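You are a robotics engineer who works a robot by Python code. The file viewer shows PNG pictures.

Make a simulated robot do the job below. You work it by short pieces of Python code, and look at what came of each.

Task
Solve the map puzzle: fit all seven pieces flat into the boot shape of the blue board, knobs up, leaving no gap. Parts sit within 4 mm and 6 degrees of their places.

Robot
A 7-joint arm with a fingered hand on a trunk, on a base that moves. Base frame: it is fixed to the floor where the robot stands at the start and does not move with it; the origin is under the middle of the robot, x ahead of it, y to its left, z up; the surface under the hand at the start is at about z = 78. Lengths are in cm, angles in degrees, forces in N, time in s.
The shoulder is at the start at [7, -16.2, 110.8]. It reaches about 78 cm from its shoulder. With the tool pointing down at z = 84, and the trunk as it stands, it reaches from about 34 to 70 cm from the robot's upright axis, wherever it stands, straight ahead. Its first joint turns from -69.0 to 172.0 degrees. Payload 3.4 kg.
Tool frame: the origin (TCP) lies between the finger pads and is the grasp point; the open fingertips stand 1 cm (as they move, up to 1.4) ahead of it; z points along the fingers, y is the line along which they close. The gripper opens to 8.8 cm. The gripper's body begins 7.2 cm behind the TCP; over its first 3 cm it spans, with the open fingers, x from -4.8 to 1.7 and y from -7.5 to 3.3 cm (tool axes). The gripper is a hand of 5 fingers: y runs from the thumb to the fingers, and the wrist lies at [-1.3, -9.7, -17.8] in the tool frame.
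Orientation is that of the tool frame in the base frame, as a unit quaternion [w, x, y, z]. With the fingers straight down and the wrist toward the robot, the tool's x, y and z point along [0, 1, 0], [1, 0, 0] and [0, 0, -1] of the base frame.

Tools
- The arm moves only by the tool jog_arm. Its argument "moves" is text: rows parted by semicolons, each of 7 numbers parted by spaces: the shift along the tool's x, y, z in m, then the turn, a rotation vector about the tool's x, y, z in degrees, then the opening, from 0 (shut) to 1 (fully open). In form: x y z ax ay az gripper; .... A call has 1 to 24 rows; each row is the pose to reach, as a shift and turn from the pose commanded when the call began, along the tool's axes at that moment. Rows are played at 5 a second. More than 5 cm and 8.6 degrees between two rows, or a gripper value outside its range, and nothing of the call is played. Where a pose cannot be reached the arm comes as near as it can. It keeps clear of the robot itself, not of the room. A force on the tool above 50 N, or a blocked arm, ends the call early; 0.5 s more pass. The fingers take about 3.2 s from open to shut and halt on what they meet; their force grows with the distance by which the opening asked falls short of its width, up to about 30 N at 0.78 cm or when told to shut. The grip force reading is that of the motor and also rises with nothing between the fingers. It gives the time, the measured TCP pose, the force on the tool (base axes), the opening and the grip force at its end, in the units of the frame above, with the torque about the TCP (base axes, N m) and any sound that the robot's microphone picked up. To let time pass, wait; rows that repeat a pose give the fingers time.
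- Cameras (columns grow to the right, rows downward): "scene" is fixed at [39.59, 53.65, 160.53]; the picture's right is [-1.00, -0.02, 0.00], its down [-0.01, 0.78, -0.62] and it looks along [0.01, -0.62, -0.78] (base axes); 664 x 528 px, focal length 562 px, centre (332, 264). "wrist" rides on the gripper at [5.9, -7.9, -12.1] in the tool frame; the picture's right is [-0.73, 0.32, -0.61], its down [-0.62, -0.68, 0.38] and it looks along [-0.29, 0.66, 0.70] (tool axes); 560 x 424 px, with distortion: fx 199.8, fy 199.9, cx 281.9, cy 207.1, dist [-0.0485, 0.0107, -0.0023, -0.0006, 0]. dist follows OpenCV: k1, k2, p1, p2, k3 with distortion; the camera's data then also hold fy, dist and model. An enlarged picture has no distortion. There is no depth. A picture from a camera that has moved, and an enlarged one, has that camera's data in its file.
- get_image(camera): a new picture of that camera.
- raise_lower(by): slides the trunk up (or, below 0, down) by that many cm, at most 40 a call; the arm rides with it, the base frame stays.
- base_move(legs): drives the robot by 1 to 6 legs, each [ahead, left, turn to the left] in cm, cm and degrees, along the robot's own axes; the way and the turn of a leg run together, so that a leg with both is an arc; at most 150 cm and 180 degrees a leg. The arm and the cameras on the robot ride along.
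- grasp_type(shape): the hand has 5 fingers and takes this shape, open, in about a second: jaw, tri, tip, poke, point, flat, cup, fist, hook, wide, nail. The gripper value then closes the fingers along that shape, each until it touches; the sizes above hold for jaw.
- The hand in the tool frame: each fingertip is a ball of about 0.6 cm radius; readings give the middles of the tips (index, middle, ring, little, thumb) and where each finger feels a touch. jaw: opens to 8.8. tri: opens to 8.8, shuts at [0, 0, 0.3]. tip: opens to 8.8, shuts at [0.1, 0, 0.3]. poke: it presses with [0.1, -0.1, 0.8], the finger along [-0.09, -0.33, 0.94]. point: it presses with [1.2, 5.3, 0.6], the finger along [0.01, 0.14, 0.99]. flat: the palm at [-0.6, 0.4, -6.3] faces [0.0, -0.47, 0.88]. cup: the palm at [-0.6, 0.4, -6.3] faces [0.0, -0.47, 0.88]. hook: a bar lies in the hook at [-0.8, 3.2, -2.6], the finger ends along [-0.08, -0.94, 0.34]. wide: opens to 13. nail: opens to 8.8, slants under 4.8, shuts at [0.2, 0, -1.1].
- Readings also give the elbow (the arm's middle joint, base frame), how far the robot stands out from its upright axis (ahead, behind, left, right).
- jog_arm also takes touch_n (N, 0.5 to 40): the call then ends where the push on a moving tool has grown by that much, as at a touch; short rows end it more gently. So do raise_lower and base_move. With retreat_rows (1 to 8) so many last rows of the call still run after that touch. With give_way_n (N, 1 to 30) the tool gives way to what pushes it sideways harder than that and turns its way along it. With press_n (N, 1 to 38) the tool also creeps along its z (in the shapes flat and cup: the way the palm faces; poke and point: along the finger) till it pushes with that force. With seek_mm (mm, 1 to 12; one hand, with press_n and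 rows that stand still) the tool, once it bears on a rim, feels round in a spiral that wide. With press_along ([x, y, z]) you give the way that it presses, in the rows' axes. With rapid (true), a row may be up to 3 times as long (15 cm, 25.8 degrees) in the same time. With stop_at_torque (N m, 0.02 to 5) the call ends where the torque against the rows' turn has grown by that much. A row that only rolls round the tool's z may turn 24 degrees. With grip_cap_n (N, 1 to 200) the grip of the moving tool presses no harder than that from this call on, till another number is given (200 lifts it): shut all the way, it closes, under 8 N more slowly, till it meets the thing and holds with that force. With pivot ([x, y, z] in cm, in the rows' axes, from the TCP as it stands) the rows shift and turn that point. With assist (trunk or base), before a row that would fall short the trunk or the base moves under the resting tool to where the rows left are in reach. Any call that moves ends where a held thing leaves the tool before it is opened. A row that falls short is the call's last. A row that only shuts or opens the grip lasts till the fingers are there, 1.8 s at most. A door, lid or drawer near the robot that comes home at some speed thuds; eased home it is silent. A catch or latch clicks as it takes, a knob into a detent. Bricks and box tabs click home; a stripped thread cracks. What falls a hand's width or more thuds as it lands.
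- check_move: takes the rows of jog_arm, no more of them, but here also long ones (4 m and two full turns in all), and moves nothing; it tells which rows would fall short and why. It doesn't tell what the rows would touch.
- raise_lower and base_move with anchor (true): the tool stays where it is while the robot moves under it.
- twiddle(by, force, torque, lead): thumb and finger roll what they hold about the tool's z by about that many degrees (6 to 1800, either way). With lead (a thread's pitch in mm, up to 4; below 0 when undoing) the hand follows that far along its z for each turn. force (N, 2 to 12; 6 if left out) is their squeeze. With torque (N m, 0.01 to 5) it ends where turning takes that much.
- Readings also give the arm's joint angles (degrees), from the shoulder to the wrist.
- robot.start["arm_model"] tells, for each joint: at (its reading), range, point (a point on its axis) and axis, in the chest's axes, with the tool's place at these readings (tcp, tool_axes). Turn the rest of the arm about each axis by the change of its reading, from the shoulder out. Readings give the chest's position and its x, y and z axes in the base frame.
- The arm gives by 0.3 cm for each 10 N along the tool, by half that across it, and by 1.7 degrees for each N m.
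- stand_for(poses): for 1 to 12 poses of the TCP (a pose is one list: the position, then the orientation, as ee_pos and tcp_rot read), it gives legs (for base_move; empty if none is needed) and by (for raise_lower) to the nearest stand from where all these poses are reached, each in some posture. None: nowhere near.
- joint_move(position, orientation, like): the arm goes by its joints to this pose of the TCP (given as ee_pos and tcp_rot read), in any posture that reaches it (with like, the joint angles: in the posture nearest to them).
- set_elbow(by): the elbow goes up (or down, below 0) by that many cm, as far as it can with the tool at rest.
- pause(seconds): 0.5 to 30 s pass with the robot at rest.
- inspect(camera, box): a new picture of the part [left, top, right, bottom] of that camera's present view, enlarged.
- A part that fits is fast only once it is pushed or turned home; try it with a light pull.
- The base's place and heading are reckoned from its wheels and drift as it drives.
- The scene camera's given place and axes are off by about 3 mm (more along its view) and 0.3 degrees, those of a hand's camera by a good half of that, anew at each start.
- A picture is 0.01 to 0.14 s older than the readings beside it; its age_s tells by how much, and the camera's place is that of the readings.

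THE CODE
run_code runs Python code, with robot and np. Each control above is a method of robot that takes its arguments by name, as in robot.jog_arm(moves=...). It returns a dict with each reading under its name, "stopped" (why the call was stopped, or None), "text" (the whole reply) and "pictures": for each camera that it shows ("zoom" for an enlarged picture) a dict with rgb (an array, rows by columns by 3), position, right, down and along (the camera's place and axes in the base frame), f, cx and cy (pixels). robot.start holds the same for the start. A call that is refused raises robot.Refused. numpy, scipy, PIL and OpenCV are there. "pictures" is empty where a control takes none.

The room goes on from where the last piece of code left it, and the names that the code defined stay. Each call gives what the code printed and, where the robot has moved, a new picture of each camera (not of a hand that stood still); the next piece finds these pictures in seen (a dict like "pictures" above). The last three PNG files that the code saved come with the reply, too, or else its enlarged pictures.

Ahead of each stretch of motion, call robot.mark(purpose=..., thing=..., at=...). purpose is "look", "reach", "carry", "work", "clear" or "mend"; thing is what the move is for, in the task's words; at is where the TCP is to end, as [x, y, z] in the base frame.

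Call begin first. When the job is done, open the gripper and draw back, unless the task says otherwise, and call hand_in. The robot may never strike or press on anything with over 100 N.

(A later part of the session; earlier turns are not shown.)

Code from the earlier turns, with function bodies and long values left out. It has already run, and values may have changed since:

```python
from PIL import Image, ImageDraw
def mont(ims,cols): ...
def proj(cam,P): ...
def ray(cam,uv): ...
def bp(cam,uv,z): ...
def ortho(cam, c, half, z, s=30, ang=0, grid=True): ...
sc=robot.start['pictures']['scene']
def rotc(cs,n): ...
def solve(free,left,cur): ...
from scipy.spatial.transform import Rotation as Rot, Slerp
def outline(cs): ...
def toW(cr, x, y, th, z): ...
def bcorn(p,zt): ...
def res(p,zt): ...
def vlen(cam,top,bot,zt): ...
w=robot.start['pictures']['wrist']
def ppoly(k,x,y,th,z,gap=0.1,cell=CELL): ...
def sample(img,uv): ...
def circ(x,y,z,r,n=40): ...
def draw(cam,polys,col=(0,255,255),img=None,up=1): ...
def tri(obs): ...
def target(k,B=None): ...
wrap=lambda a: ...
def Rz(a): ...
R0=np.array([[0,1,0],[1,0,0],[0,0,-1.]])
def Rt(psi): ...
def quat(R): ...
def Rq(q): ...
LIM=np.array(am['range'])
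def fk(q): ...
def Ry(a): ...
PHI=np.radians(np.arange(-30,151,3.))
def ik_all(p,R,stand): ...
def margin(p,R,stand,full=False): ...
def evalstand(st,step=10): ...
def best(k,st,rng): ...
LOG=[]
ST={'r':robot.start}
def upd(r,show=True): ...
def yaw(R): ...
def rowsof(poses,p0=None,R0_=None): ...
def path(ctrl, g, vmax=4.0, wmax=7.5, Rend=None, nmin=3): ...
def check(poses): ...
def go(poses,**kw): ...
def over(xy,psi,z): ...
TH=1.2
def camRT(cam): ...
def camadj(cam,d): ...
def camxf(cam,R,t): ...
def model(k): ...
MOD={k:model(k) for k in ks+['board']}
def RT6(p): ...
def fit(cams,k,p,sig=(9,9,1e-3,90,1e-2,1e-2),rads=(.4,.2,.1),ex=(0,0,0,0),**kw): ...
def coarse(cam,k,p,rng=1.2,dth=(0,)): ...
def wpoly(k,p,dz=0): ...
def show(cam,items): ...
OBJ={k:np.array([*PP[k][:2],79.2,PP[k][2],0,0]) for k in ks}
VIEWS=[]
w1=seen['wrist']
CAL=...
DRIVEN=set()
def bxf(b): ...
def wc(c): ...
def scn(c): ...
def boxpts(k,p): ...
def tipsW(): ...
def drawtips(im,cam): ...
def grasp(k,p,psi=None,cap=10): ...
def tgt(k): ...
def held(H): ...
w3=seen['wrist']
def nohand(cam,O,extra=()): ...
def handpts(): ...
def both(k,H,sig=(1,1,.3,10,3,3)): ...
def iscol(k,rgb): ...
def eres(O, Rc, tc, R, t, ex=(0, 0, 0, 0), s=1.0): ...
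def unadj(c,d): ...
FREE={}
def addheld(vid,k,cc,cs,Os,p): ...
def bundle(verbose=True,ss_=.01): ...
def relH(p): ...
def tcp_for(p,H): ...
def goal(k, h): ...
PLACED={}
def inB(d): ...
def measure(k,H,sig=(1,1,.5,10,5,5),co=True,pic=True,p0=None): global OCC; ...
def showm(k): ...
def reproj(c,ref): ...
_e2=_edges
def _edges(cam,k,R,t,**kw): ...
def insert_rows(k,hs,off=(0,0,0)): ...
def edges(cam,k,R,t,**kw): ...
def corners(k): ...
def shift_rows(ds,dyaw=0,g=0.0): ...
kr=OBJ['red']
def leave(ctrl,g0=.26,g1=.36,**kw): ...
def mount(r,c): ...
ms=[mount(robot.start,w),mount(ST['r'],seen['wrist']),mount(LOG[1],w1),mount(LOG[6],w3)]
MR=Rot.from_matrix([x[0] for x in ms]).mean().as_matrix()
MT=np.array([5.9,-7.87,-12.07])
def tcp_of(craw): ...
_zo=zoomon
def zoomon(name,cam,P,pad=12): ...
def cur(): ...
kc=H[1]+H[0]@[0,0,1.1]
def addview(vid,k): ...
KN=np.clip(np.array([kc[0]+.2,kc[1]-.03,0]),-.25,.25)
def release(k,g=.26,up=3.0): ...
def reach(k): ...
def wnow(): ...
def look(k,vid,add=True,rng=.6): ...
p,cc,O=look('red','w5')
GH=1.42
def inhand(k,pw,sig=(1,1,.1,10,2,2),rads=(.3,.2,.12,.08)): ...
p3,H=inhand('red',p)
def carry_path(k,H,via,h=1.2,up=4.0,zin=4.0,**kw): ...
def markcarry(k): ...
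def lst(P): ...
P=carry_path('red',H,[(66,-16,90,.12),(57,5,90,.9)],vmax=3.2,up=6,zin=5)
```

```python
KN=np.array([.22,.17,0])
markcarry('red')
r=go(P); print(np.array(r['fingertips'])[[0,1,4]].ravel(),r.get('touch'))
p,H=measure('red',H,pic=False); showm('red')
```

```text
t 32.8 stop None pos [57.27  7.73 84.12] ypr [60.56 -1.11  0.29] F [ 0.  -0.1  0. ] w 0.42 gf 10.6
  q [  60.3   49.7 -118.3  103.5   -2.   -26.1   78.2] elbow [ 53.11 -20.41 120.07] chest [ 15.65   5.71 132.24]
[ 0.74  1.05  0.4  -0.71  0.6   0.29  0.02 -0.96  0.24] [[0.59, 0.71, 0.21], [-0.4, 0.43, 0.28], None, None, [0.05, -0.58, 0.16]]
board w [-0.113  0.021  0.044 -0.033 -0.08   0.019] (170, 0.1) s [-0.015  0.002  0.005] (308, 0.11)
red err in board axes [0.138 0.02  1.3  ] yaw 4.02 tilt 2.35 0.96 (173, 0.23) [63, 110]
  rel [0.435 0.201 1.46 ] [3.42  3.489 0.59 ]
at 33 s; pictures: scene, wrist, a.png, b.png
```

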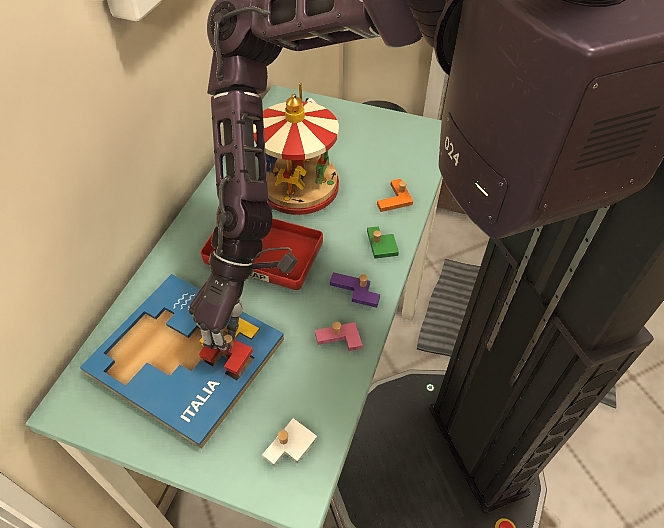

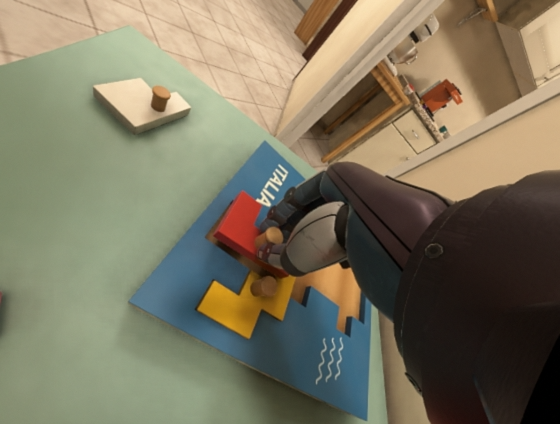

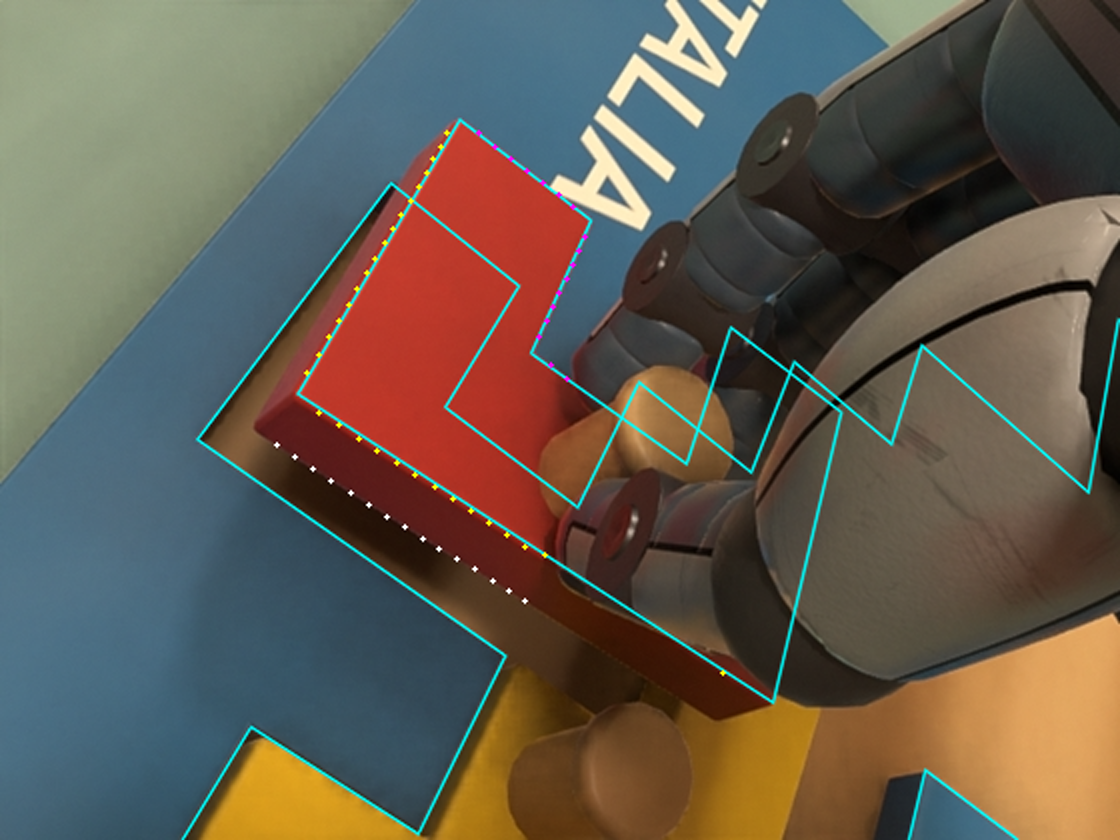

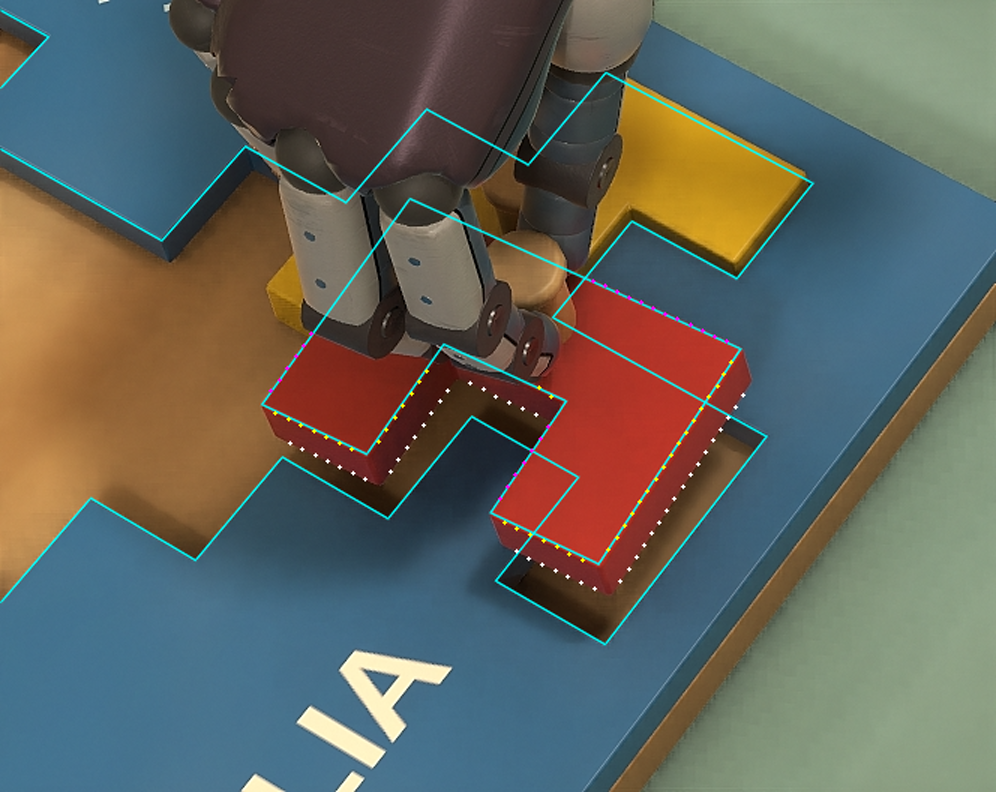

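```python
addview('w6','red')
r=go(insert_rows('red',[.9,.5])); print(np.array(r['fingertips'])[[0,1,4]].ravel())
p,H=measure('red',ST['m']['H'],pic=False); showm('red'); print(corners('red').round(2).T)
```

```text
t 33.5 stop None pos [57.07  7.64 83.28] ypr [57.24 -3.17 -0.62] F [-0.7  0.  -0.8] w 0.41 gf 9.8
  q [  53.9   50.3 -112.7  103.2   -8.3  -29.5   81.8] elbow [ 51.65 -21.01 118.39] chest [ 15.67   5.73 132.24]
[ 0.74  1.05  0.4  -0.71  0.6   0.29  0.02 -0.96  0.24]
board w [ 0.013 -0.011 -0.067 -0.043  0.012 -0.004] (102, 0.09) s [-0.015  0.001 -0.004] (296, 0.12)
red err in board axes [ 0.113 -0.056  0.489] yaw 1.61 tilt 0.30 -0.05 (183, 0.34) [74, 109]
  rel [0.441 0.192 1.455] [4.516 3.526 0.822]
[[ 0.02  0.02  0.08  0.08  0.02  0.01  0.14  0.15]
 [-0.16 -0.1  -0.1  -0.03 -0.03  0.04  0.04 -0.16]
 [ 0.47  0.47  0.48  0.48  0.47  0.47  0.5   0.49]]
at 34 s; pictures: scene, wrist, a.png, b.png
```

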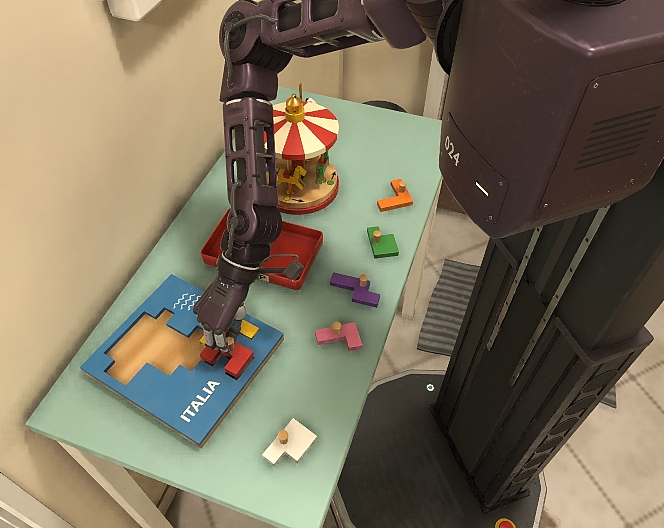

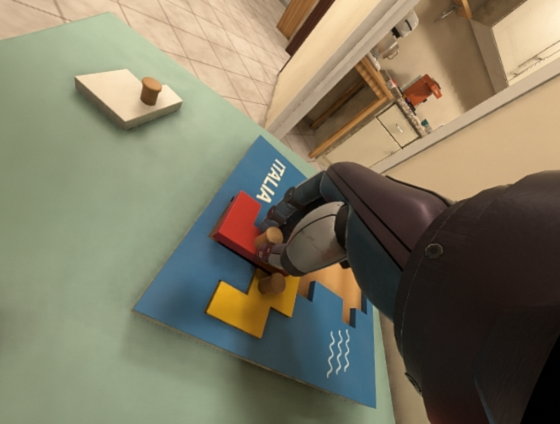

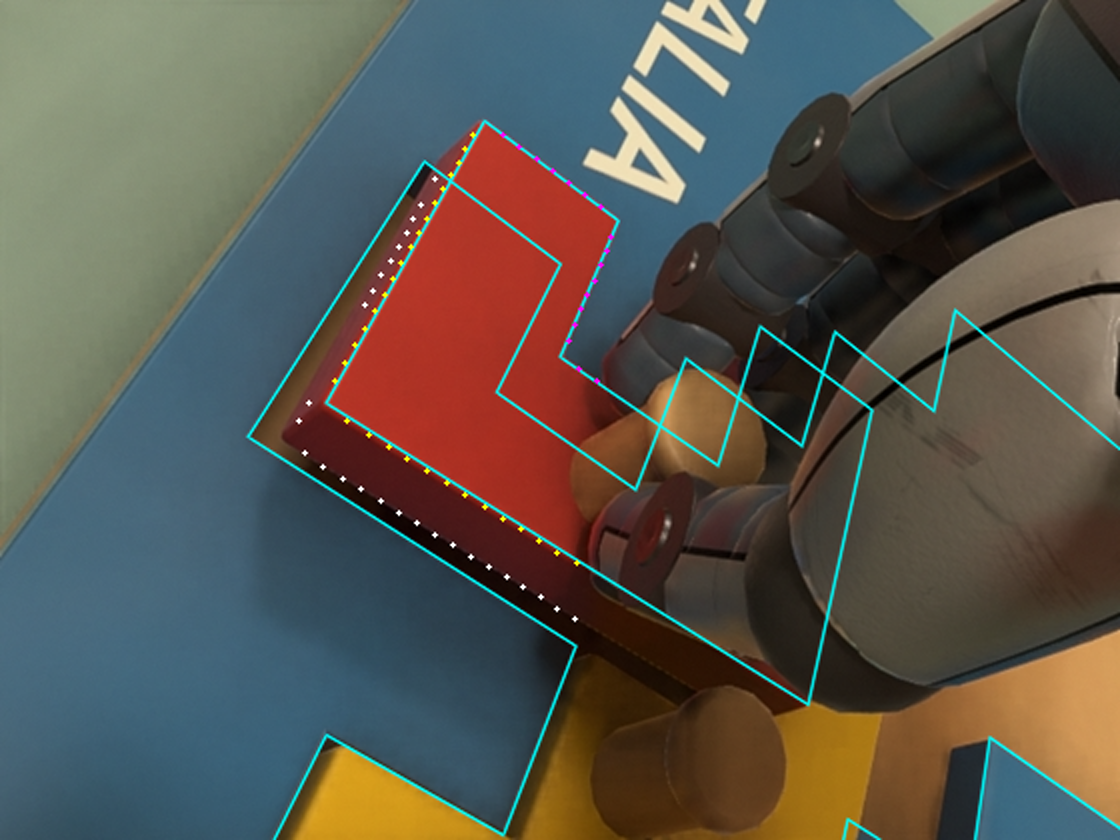

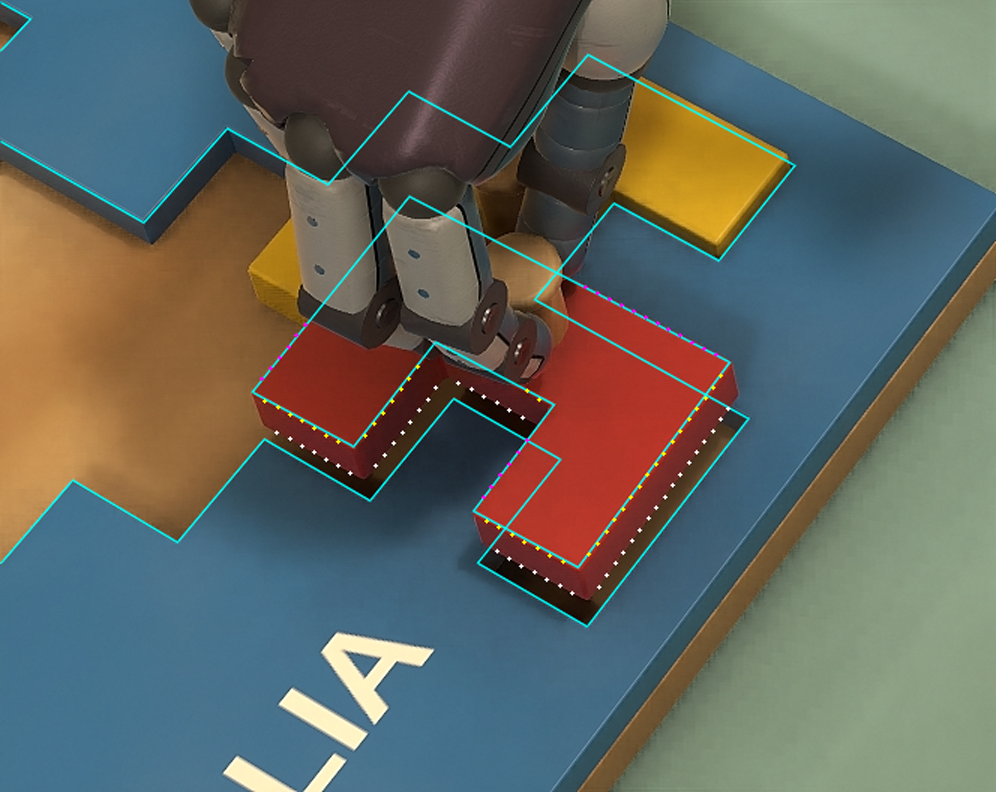

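```python
def _edges(cam,k,R,t,**kw):
    O=_e2(cam,k,R,t,**kw)
    if not len(O): return O
    co=R.T@(cam['position']-t); v=co-O[:,:3]; v/=np.linalg.norm(v,axis=1)[:,None]; c=(v*O[:,13:16]).sum(1)
    return O[~(((O[:,11]==1)&(c<.16))|((O[:,11]==2)&(c<.24)))]
p,H=measure('red',H,pic=False)
r=go(insert_rows('red',[.45,.42,.42])); print(np.array(r['fingertips'])[[0,1,4]].ravel())
p,H=measure('red',ST['m']['H'],pic=False); print(corners('red').round(2).T)
```

```text
board w [ 0.015 -0.014 -0.063 -0.05  -0.004 -0.004] (130, 0.1) s [-0.015  0.001 -0.005] (297, 0.12)
red err in board axes [ 0.111 -0.057  0.488] yaw 1.61 tilt 0.26 -0.05 (171, 0.19) [62, 109]
  rel [0.441 0.191 1.456] [4.512 3.487 0.81 ]
t 34.3 stop None pos [57.02  7.94 83.24] ypr [55.21 -3.87 -0.47] F [-0.5 -0.3  0.1] w 0.42 gf 10.2
  q [  53.1   49.9 -112.7  103.2  -10.7  -31.3   85.4] elbow [ 51.81 -20.79 117.76] chest [ 15.65   5.61 132.35]
[ 0.77  0.89  0.31 -0.71  0.6   0.29  0.02 -0.96  0.24]
board w [-0.135 -0.029  0.058 -0.026 -0.138 -0.014] (122, 0.14) s [-0.01   0.001  0.004] (214, 0.07)
red err in board axes [-0.068  0.064  0.39 ] yaw -0.35 tilt -0.50 0.05 (175, 0.22) [65, 110]
  rel [0.435 0.209 1.491] [4.505 3.317 0.713]
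[[-0.05 -0.05 -0.06 -0.06 -0.05 -0.05 -0.08 -0.08]
 [ 0.1   0.08  0.08  0.07  0.07  0.05  0.05  0.1 ]
 [ 0.42  0.42  0.4   0.4   0.42  0.42  0.38  0.38]]
at 34 s; pictures: scene, wrist, 120_zoom.png, 121_zoom.png, 122_zoom.png
```

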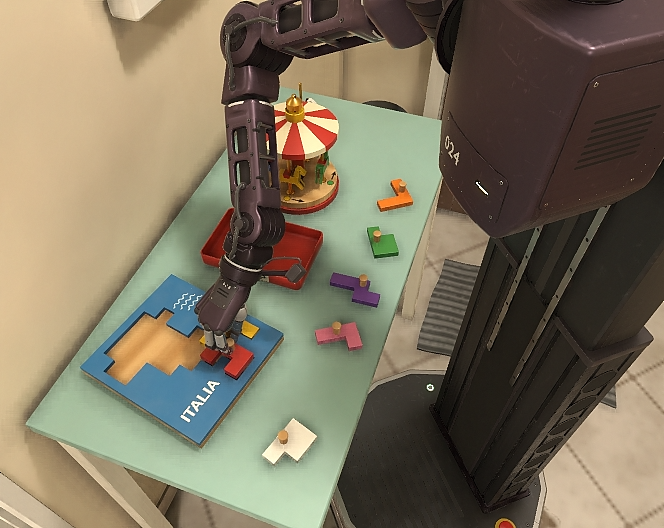

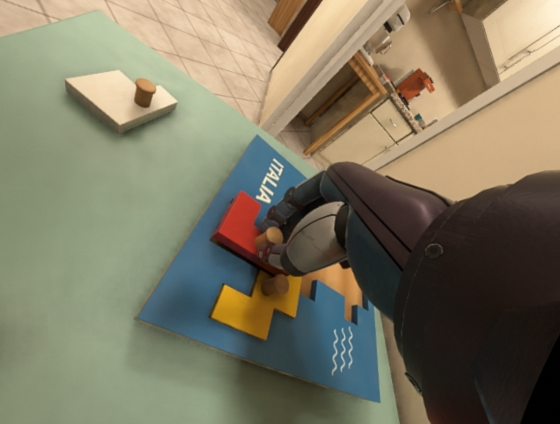

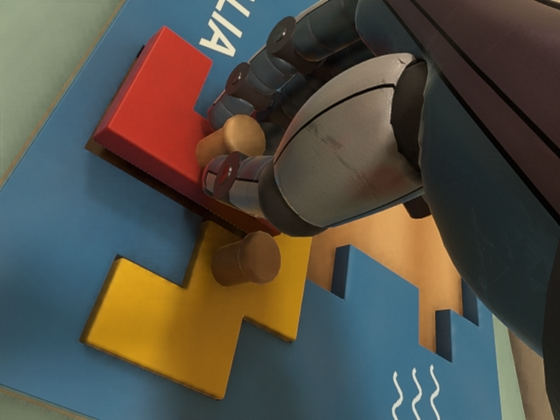

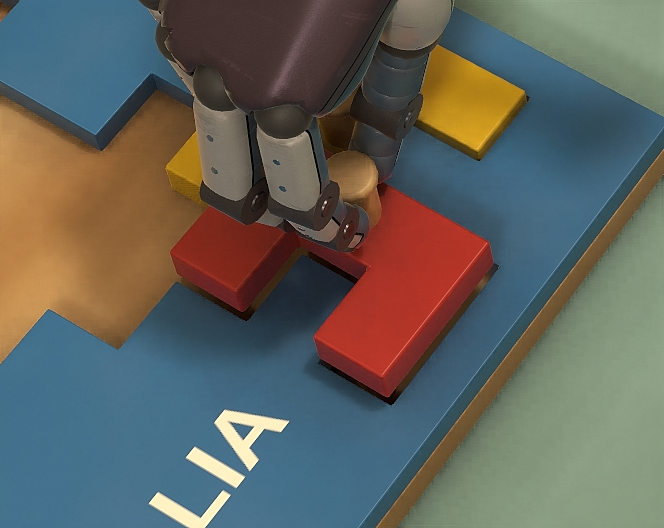

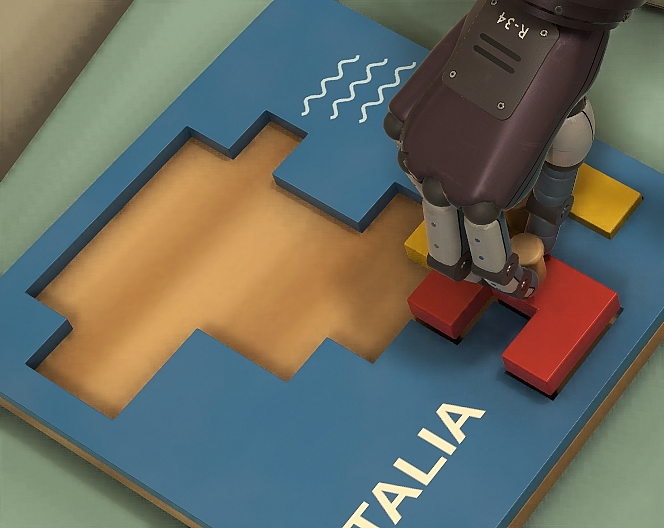

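```python
r=go(insert_rows('red',[.36,.25,.1,-.05,-.2,-.4,-.65,-.88]),touch_n=5); print(r.get('touch'))
p,H=measure('red',ST['m']['H'],pic=False); showm('red'); print(corners('red').round(2).T)
```

```text
t 36.2 stop None pos [57.02  7.73 82.08] ypr [55.69 -3.46 -0.73] F [-0.4 -0.6  0.6] w 0.55 gf 10.4
  q [  51.6   48.8 -112.1  100.5  -11.6  -30.    85.5] elbow [ 51.63 -20.15 117.6 ] chest [ 15.66   5.61 132.35]
[[0.6, 0.75, 0.33], [-0.4, 0.38, 0.38], None, None, [0.1, -0.49, 0.21]]
board w [-0.201  0.111 -0.094  0.077 -0.02   0.001] (118, 0.13) s [-0.01   0.    -0.002] (211, 0.08)
red err in board axes [-0.    -0.019 -0.66 ] yaw -0.68 tilt -0.65 1.29 (115, 0.17) [48, 67]
  rel [0.457 0.171 1.407] [3.732 2.754 2.204]
[[ 0.02  0.01 -0.01 -0.01  0.01  0.01 -0.04 -0.04]
 [ 0.04  0.01  0.01 -0.02 -0.02 -0.05 -0.05  0.04]
 [-0.54 -0.59 -0.62 -0.68 -0.65 -0.7  -0.75 -0.59]]
at 36 s; pictures: scene, wrist, a.png, b.png
```

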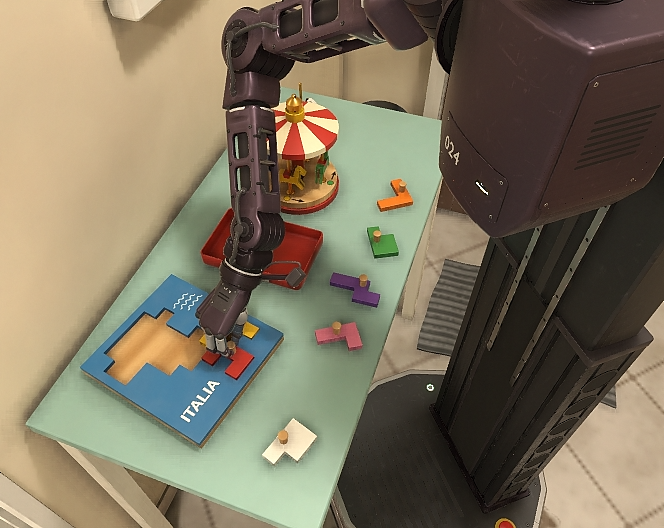

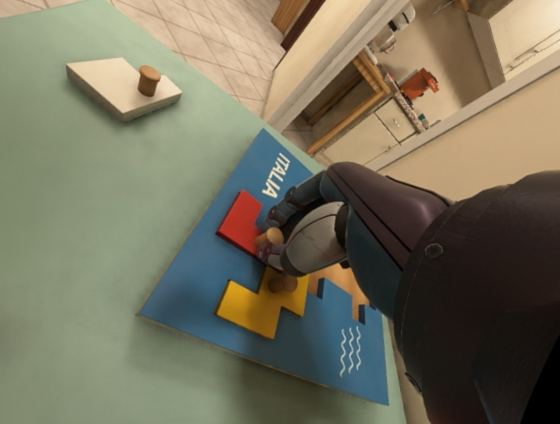

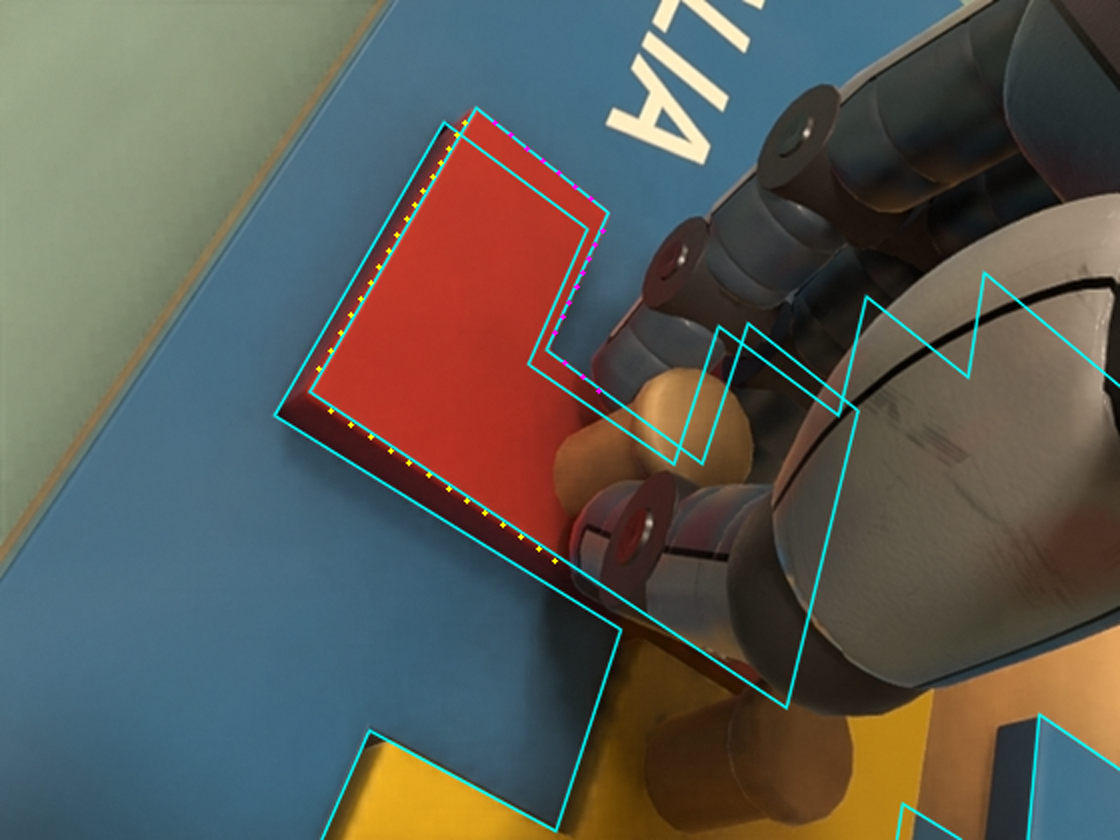

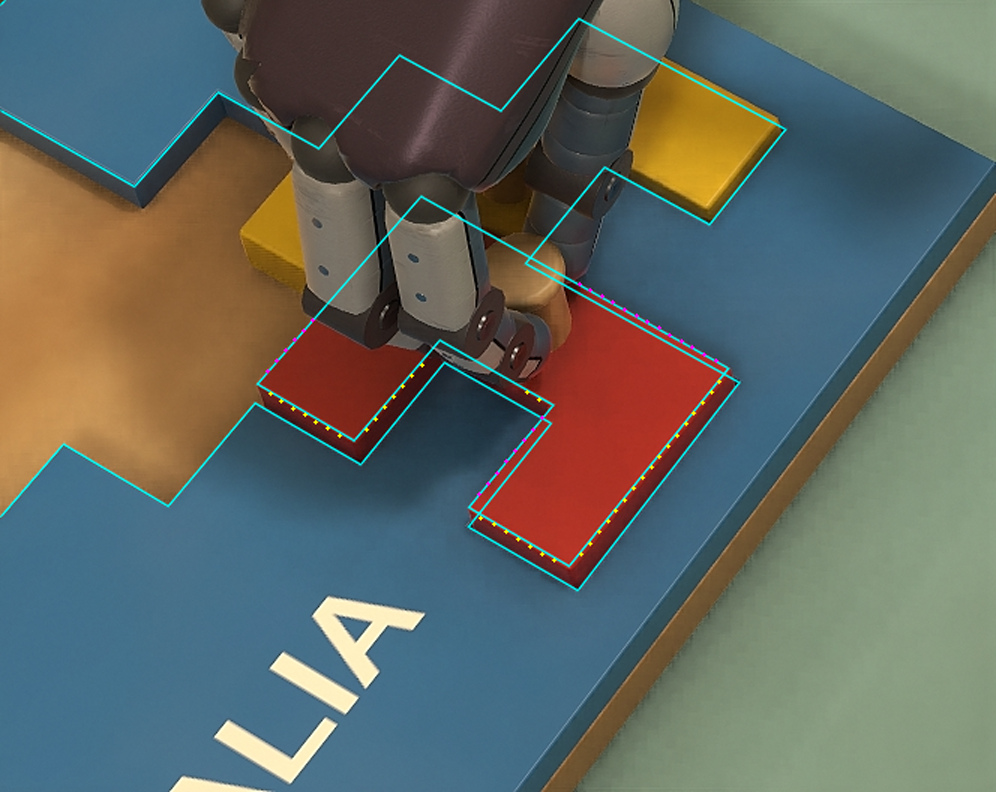

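```python
r=go(shift_rows([(0,0,-.12),(0,0,-.22)],dyaw=.3),touch_n=6)
p,H=measure('red',ST['m']['H'],pic=False); PLACED['red']=p.copy(); addview('w7','red')
STD=(15.65,5.65,21.5)
def carclear(E,W,p,R):
    pts=[(E*(1-t)+W*t,5.0) for t in np.linspace(0,1,8)]+[(W+R@np.array([0,.602,.7985])*s,4.6) for s in(3,6,9)]+[(p+R@np.array(v),rr) for v,rr in(((5.9,-7.9,-12.1),2.5),((-3.5,1,-7),2),((-3.5,-3,-10),2),((0,3,-6),2),((0,0,0),3))]
    o=[]
    for P,rr in pts:
        d=np.hypot(P[0]-48.3,P[1]+33.3)
        o.append(min(np.hypot(max(d-8.3,0),max(P[2]-95,0)),np.hypot(max(d-2,0),max(P[2]-101.3,0)))-rr)
    return min(o)
def swiv(p,psi,zs):
    r_=ik_all(p,Rt(psi),(*STD,zs))
    if r_ is None: print(psi,zs,'far'); return
    q,E,W=r_; m=np.minimum(q-LIM[:,0],LIM[:,1]-q).min(1); i=np.argmax(m); ok=np.degrees(PHI[m>0])
    print(psi,zs,'m %.0f'%m[i],'phi',(round(ok.min()),round(ok.max()),len(ok)) if len(ok) else None,q[i].round(0),E[i].round(0),'car %.1f'%carclear(E[i],W,np.array(p),Rt(psi)))
for zs in(132,136,139,142):
    for ps in(100,115,130): swiv([*OBJ['orange'][:2],80.5],ps,zs); swiv([*tgt('orange')[:2],82],ps-138,zs)
Image.fromarray(ST['m']['cs']['rgb']).save('b.png')
```

```text
t 36.9 stop None pos [57.01  7.87 81.78] ypr [55.8  -3.46 -0.73] F [-0.1  0.9  2.8] w 0.56 gf 9.8
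  q [  51.2   48.7 -111.8  100.1  -12.   -29.8   85.6] elbow [ 51.68 -20.53 117.49] chest [ 15.62   5.62 132.35]
board w [-0.122  0.021 -0.032 -0.074 -0.124  0.022] (109, 0.16) s [-0.01   0.003  0.018] (217, 0.2)
red err in board axes [ 0.001  0.011 -0.886] yaw -0.39 tilt -0.42 0.33 (113, 0.22) [47, 66]
  rel [0.433 0.192 1.436] [3.934 3.139 1.175]
100 132 m 6 phi (102, 129, 10) [ -59.   30.   33.   77.   95.  -75. -142.] [ 15. -30. 117.] car 6.6
-38 132 m 19 phi (-30, 141, 58) [  68.   17. -128.   60.   52.  -62.  134.] [ 56.  -3. 119.] car 28.2
115 132 m 6 phi (105, 135, 11) [ -60.   36.   26.   80.   93.  -74. -148.] [ 16. -32. 118.] car 4.7
-23 132 m 22 phi (-30, 141, 58) [  66.   24. -122.   67.   38.  -59.  126.] [ 56.  -7. 119.] car 25.5
130 132 m 6 phi (108, 150, 15) [ -60.   39.   22.   83.   88.  -74. -153.] [ 18. -33. 118.] car 2.5
-8 132 m 29 phi (-30, 141, 58) [  64.   29. -118.   71.   28.  -52.  116.] [ 56.  -9. 119.] car 23.4
100 136 m 12 phi (96, 150, 19) [ -54.   35.   20.   66.  102.  -68. -149.] [ 18. -31. 119.] car 6.6
-38 136 m 23 phi (-30, 141, 58) [  59.   13. -122.   45.   48.  -58.  128.] [ 54.  -2. 119.] car 28.6
115 136 m 13 phi (102, 150, 17) [ -53.   40.   13.   68.  100.  -67. -154.] [ 20. -32. 120.] car 4.7
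-23 136 m 27 phi (-30, 141, 58) [  59.   20. -118.   54.   35.  -54.  123.] [ 54.  -5. 119.] car 26.5
130 136 m 13 phi (105, 150, 16) [ -53.   44.    8.   72.   94.  -67. -158.] [ 21. -33. 121.] car 2.5
-8 136 m 34 phi (-30, 141, 58) [  57.   25. -113.   59.   25.  -47.  114.] [ 54.  -8. 119.] car 24.3
100 139 m 16 phi (90, 150, 21) [ -47.   38.   10.   55.  109.  -65. -156.] [ 20. -30. 120.] car 6.6
-38 139 m 23 phi (-30, 141, 58) [ 36.   0. -22.  25. -29. -54.  95.] [ 46.   2. 115.] car 28.5
115 139 m 13 phi (96, 150, 19) [ -45.   38.   10.   58.   99.  -68. -159.] [ 21. -30. 120.] car 4.7
-23 139 m 33 phi (-30, 141, 58) [  52.   15. -114.   40.   35.  -48.  119.] [ 52.  -3. 119.] car 27.5
130 139 m 9 phi (99, 150, 18) [ -44.   40.    7.   62.   90.  -69. -163.] [ 22. -31. 120.] car 2.5
-8 139 m 39 phi (-30, 144, 59) [  50.   21. -106.   47.   22.  -42.  109.] [ 52.  -6. 119.] car 24.9
100 142 m 10 phi (81, 150, 24) [ -35.   32.   17.   40.   97.  -71. -162.] [ 23. -27. 120.] car 6.6
-38 142 far
115 142 m 6 phi (87, 147, 21) [ -35.   34.   14.   44.   89.  -72. -166.] [ 23. -28. 120.] car 4.7
-23 142 far
130 142 m 3 phi (93, 141, 17) [ -36.   38.    3.   49.   89.  -69. -169.] [ 24. -29. 121.] car 2.5
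-8 142 m 25 phi (-30, 144, 59) [ 30.   2.  -9.  27. -33. -30.  63.] [ 45.  -1. 117.] car 26.5
at 37 s; pictures: scene, wrist, b.png
```

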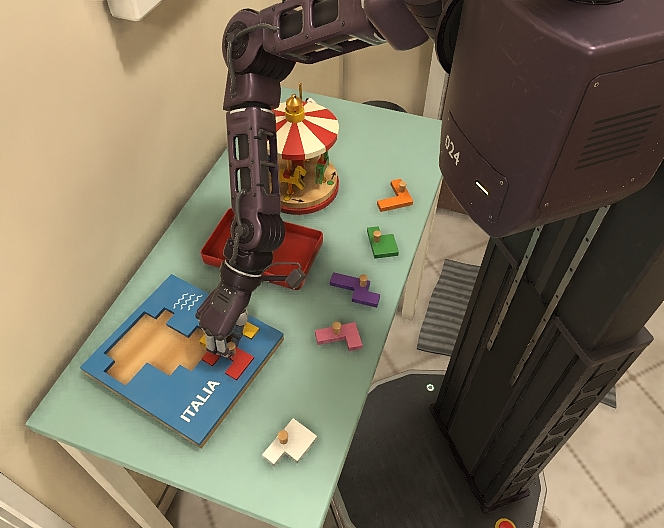

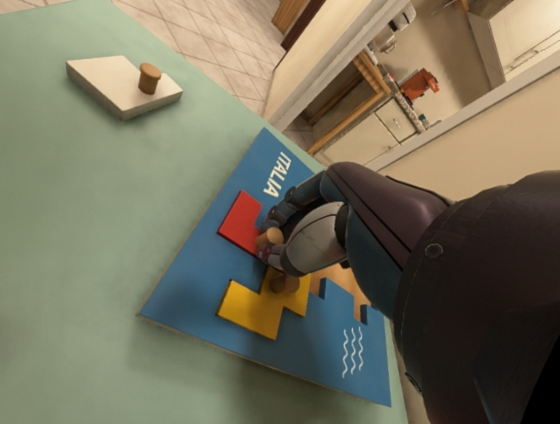

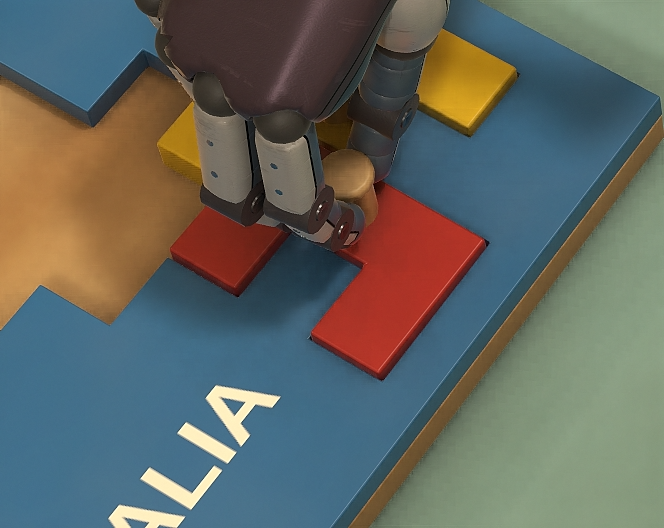

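```python
t,R=cur(); robot.mark(purpose='clear',thing='red piece',at=[float(t[0]),float(t[1]),float(t[2]+5.7)])
r=go([(t,R,.25)])
r=upd(robot.raise_lower(by=5.7))
bundle()
ko=OBJ['orange']
def pathclear(P,zs):
    o=[]
    for p_,R_,g_ in P:
        r_=ik_all(p_,R_,(*STD,zs))
        if r_ is None: o.append(None); continue
        q,E,W=r_; m=np.minimum(q-LIM[:,0],LIM[:,1]-q).min(1); ok=np.where((m>0)&(PHI>np.radians(40)))[0]
        o.append((round(float(min(carclear(E[i],W,p_,R_) for i in ok[::3])),1),round(np.degrees(PHI[ok].min())),round(np.degrees(PHI[ok].max()))) if len(ok) else None)
    print(o)
P=path([(33,-6,91,80),over(ko+[0,3,0,0,0,0],101,89),over(ko,103,84)],.34)
check(P); lst(P); pathclear(P,138)
Image.fromarray(zoomon('scene',scn(sc),wpoly('board',OBJ['board']),pad=6)['rgb']).save('b.png')
```

```text
t 38.3 stop None pos [56.96  7.69 81.93] ypr [55.69 -3.46 -0.73] F [-0.3 -0.4  0.8] w 2.3 gf 0.2
  q [  51.1   48.6 -111.8   99.9  -12.1  -29.7   85.7] elbow [ 51.33 -20.22 117.25] chest [ 15.64   5.62 132.35]
t 39.6 stop None pos [57.05  7.75 87.49] ypr [55.69 -3.46 -0.73] F [-0.7  0.   0.6] w 2.31 gf 0.0
  q [  52.    48.5 -113.   100.2  -12.6  -30.    86.9] elbow [ 51.38 -20.03 123.11] chest [ 15.77   5.74 137.8 ]
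{'scene': [-0.454, 0.4488, -0.3112, 0.344, 0.0047, -0.087], 'wrist': [0.1118, 0.1411, -0.1046, -0.0198, 0.0019, -0.0839], 'zt': 77.7808, 'ex': [0.0408, 0.0704, 0.0111, 0.0225], 'exb': [-0.0065, 0.0, -0.0172, 0.0], 'bh': 2.2859, 'base': [0.1035, -0.2743, -0.2733], 's': 1.0021} rms 0.299
{'yellow': [27.25, -48.74, 78.98, -2.26], 'orange': [26.8, -31.59, 78.98, 17.91], 'green': [32.5, -17.74, 78.98, 10.15], 'purple': [35.36, -7.09, 78.98, -15.44], 'pink': [40.01, 3.07, 78.98, 14.48], 'white': [47.65, 22.15, 78.98, -36.54], 'red': [67.57, -18.54, 78.98, -24.95], 'board': [77.52, 10.15, 80.07, -29.93]}
views {'w4': [0.07, 0.05, -0.04, -0.04, -0.07, -0.09], 'w5': [-0.0, -0.0, -0.0, 0.03, -0.0, -0.0], 'w6': [-0.01, 0.01, 0.03, -0.02, -0.02, 0.04], 'w7': [0.05, -0.01, 0.01, -0.01, -0.02, 0.01]} {'red:w6': [57.06, 8.08, 82.57, 64.08, 2.4, 0.94], 'red:w7': [56.94, 8.13, 80.38, 59.65, -0.28, 0.34]}
16 rows: every row is in reach
fingertips at the last pose, as now bent (base frame): [[26.2, -30.4, 83.9], [27.6, -30.1, 83.9], [29.5, -32.0, 88.8], [30.4, -31.9, 89.4], [27.7, -33.6, 84.0]]
[[55.9, 7.1, 87.7, 57], [53.7, 5.8, 88.0, 59], [50.5, 3.8, 88.4, 63], [47.3, 1.7, 88.8, 66], [44.1, -0.6, 89.2, 69], [41.1, -3.0, 89.6, 73], [38.2, -5.5, 89.9, 77], [35.4, -8.2, 90.1, 80], [33.0, -11.3, 90.2, 84], [31.0, -14.6, 90.2, 88], [29.8, -18.2, 89.9, 91], [28.9, -22.0, 89.4, 95], [28.0, -25.6, 88.4, 98], [27.3, -29.0, 86.7, 101], [27.1, -31.0, 85.0, 102], [27.1, -31.7, 84.0, 103]]
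[(12.4, 42, 141), (12.5, 42, 141), (12.8, 42, 144), (13.1, 42, 147), (13.5, 42, 150), (13.3, 42, 150), (12.6, 45, 150), (11.6, 60, 150), (10.8, 72, 150), (9.8, 81, 114), (8.5, 87, 111), (7.3, 93, 111), (6.6, 96, 114), (6.3, 99, 126), (6.2, 99, 150), (6.3, 99, 150)]
at 40 s; pictures: scene, wrist, b.png
```

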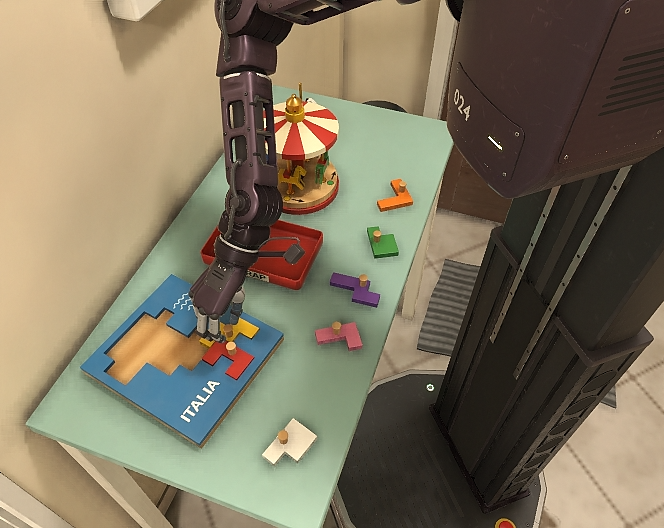

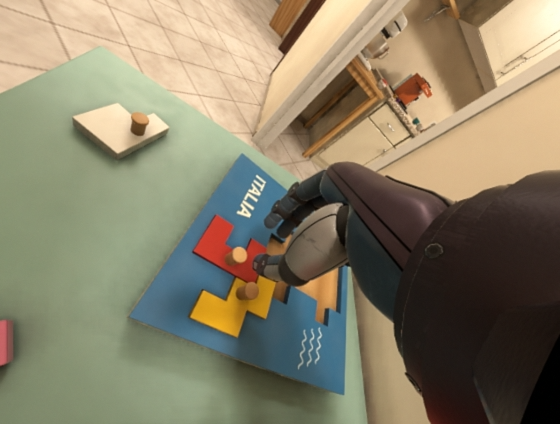

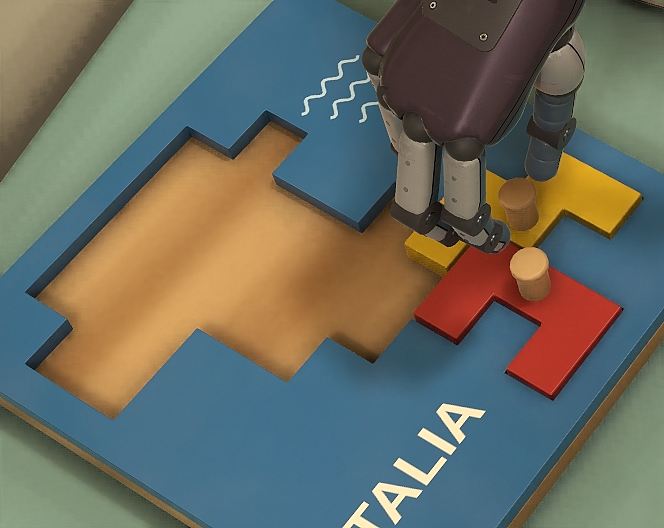

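```python
KN=np.array([.14,.14,0]); GH=1.44
for k in PLACED: PLACED[k]=goal(k,-.86)
reach('orange')
P=path([(33,-6,88.5,80),over(ko+[0,3,0,0,0,0],101,87),over(ko,103,84)],.34,vmax=3.6)
c_=check(P); assert 'every row' in c_['text']
r=go(P)
OCC=[]
p,cc,O=look('orange','w8')
Image.fromarray(drawtips(show(cc,[('orange',p,O)]),cc)).resize((1120,840)).save('a.png')
```

```text
17 rows: every row is in reach
fingertips at the last pose, as now bent (base frame): [[26.2, -30.4, 83.9], [27.5, -30.1, 83.9], [29.4, -32.0, 88.8], [30.3, -31.9, 89.4], [27.7, -33.6, 84.0]]
t 44.2 stop None pos [ 27.36 -31.86  84.21] ypr [103.33   0.21   0.14] F [-0.1  0.3 -1. ] w 3.02 gf 0.0
  q [  11.4   71.5 -128.5   72.3 -135.2  -48.7  147.1] elbow [ 38.86 -32.92 125.91] chest [ 15.63   5.54 137.87]
w8 orange [ 26.756 -31.403  79.06   18.121   0.006  -0.007] [-0.043  0.189  0.079  0.207  0.006 -0.007] (110, 0.23)
at 44 s; pictures: scene, wrist, a.png
```

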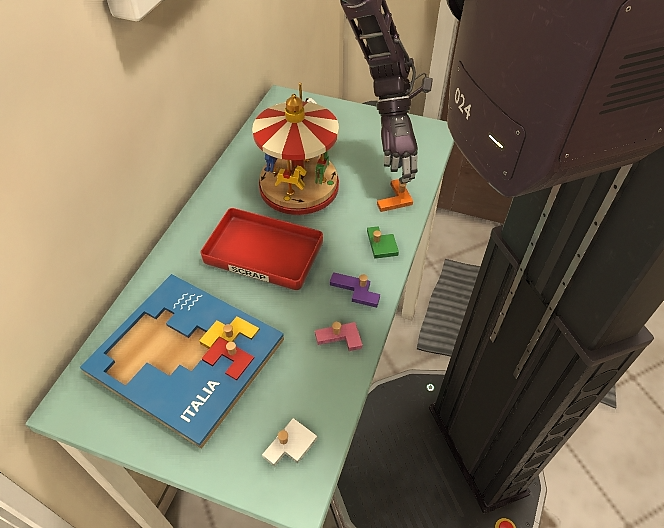

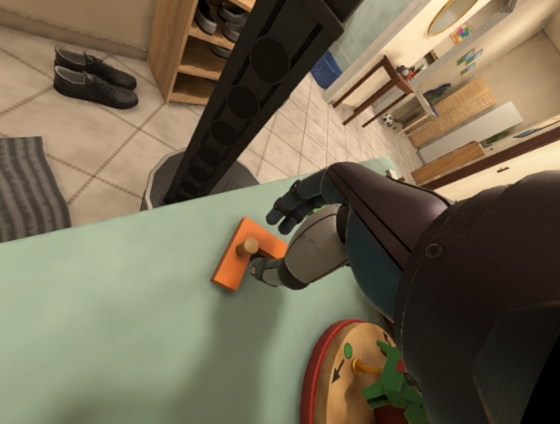

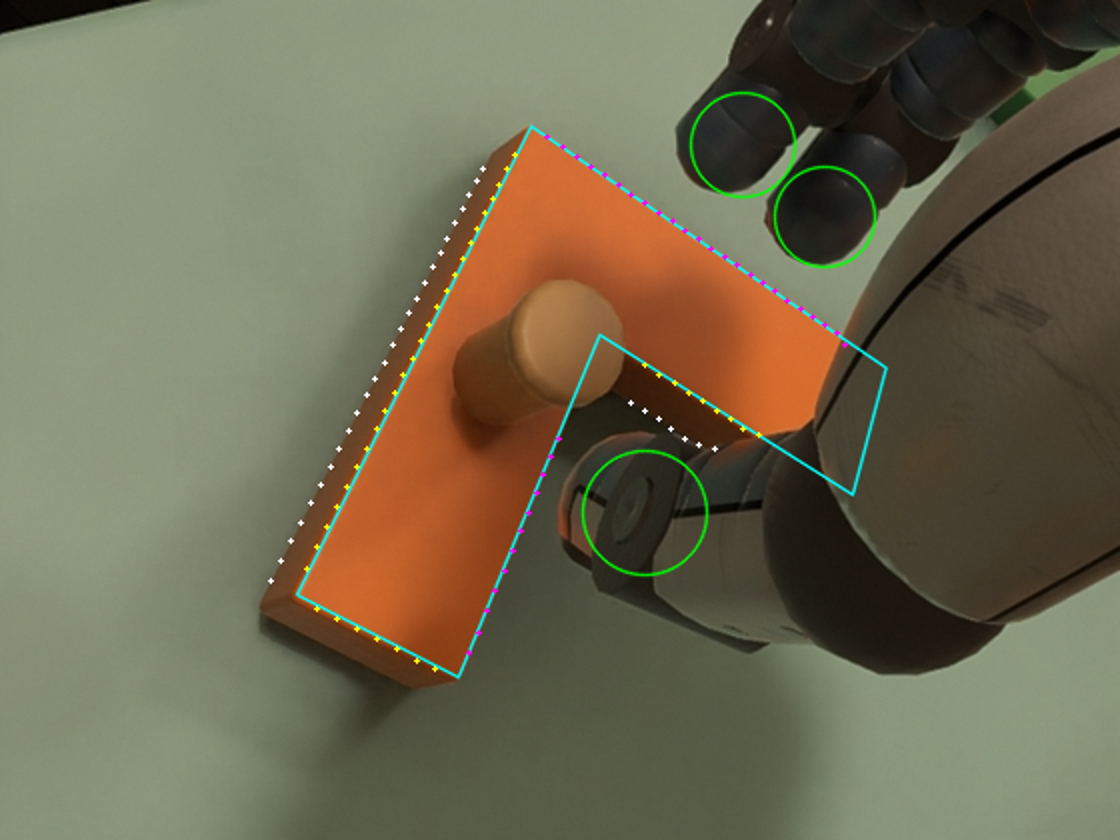

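```python
r=grasp('orange',p)
p3,H=inhand('orange',p)
PHI=np.radians(np.arange(-180,180,3.))
def carry_path(k,H,via,h=1.2,up=4.0,zin=4.0,off=(0,0),**kw):
    g=goal(k,h); g[:3]+=Rz(OBJ['board'][3])@[off[0],off[1],0]
    t0,Rc=cur(); t,R=tcp_for(g,H); y0=yaw(Rc); y1=y0+wrap(yaw(R)-y0)
    return path([(*t0[:2],t0[2]+up,y0)]+[(x,y,z,y0+(y1-y0)*f) for x,y,z,f in via]+[(*t[:2],t[2]+zin,y1),(*t,y1)],0.0,Rend=R,**kw)
def piececlear(k,H,P):
    o=[]
    for p_,R_,_ in P:
        V=(np.r_[MOD[k][0]-[0,0,TH]]@H[0].T+H[1])@R_.T+p_
        o.append((round(float(np.hypot(V[:,0]-48.3,V[:,1]+33.3).min()-8.6),1),round(float(V[:,2].min()),1),round(float(76-(V@[.948,-.317,0]).max()),1)))
    print('carousel, low z, wall',o)
P=carry_path('orange',H,[(31,-16,89,.2),(50,1,89.5,.62),(68,6.5,89,.95)],up=6,zin=4,off=(-.25,.25),vmax=4,wmax=8.2); print(len(P))
if len(P)<=24: check(P)
lst(P); piececlear('orange',H,P)
```

```text
t 47.0 stop None pos [ 26.99 -31.63  80.49] ypr [103.33   0.1    0.13] F [-0.2 -0.2  0.7] w 0.43 gf 7.8
  q [   7.1   63.3 -127.5   61.3 -132.   -52.1  149.2] elbow [ 37.92 -31.19 121.92] chest [ 15.62   5.55 137.87]
[ 0.96  0.84  0.41 -0.66  0.71  0.32  0.03 -1.    0.21]
{'mean force': [0.07, 0.08, -0.24], 'touch': [[0.6, 0.6, 0.42], [-0.4, 0.48, 0.35], None, None, [0.15, -0.64, 0.22]], "joints allow a turn about the tool's z of": [250.0, -40.0]}
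inhand orange [ 26.825 -31.422  79.061  17.494   0.697  -1.121] (74, 0.2) rel [0.201 0.14  1.328] [-85.864   0.66   -0.991]
22
22 rows: every row is in reach
fingertips at the last pose, as now bent (base frame): [[73.7, 7.7, 83.4], [72.7, 6.4, 83.5], [70.8, 6.1, 88.8], [70.3, 5.3, 89.3], [71.7, 7.9, 83.5]]
[[27.1, -31.4, 81.7, 103], [27.3, -30.5, 84.0, 102], [28.0, -27.7, 86.5, 97], [28.9, -24.2, 87.6, 90], [30.1, -20.6, 88.2, 83], [32.0, -17.2, 88.6, 76], [34.1, -14.2, 88.9, 68], [36.4, -11.5, 89.1, 60], [38.9, -9.0, 89.2, 52], [41.5, -6.6, 89.3, 44], [44.1, -4.5, 89.3, 36], [46.8, -2.4, 89.4, 28], [49.6, -0.6, 89.4, 20], [52.5, 1.0, 89.4, 13], [55.4, 2.4, 89.3, 5], [58.5, 3.6, 89.3, -3], [61.6, 4.6, 89.2, -11], [64.9, 5.5, 89.0, -19], [68.4, 6.5, 88.7, -27], [71.8, 7.3, 87.5, -33], [72.6, 7.5, 85.1, -34], [72.7, 7.5, 83.8, -34]]
carousel, low z, wall [(8.3, 79.0, 36.6), (8.3, 81.4, 36.5), (8.4, 83.8, 36.4), (9.0, 85.0, 36.2), (10.0, 85.5, 35.8), (10.9, 86.0, 34.8), (11.9, 86.3, 33.5), (12.9, 86.5, 31.7), (14.0, 86.6, 29.8), (15.4, 86.7, 27.9), (16.8, 86.7, 26.0), (18.4, 86.8, 24.1), (19.9, 86.8, 22.2), (21.5, 86.8, 20.3), (23.1, 86.8, 18.3), (24.7, 86.7, 16.3), (26.4, 86.6, 14.3), (28.2, 86.5, 12.2), (30.4, 86.2, 9.5), (32.6, 84.9, 6.4), (33.2, 82.5, 5.6), (33.2, 81.3, 5.6)]
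at 47 s; pictures: scene, wrist, a.png
```

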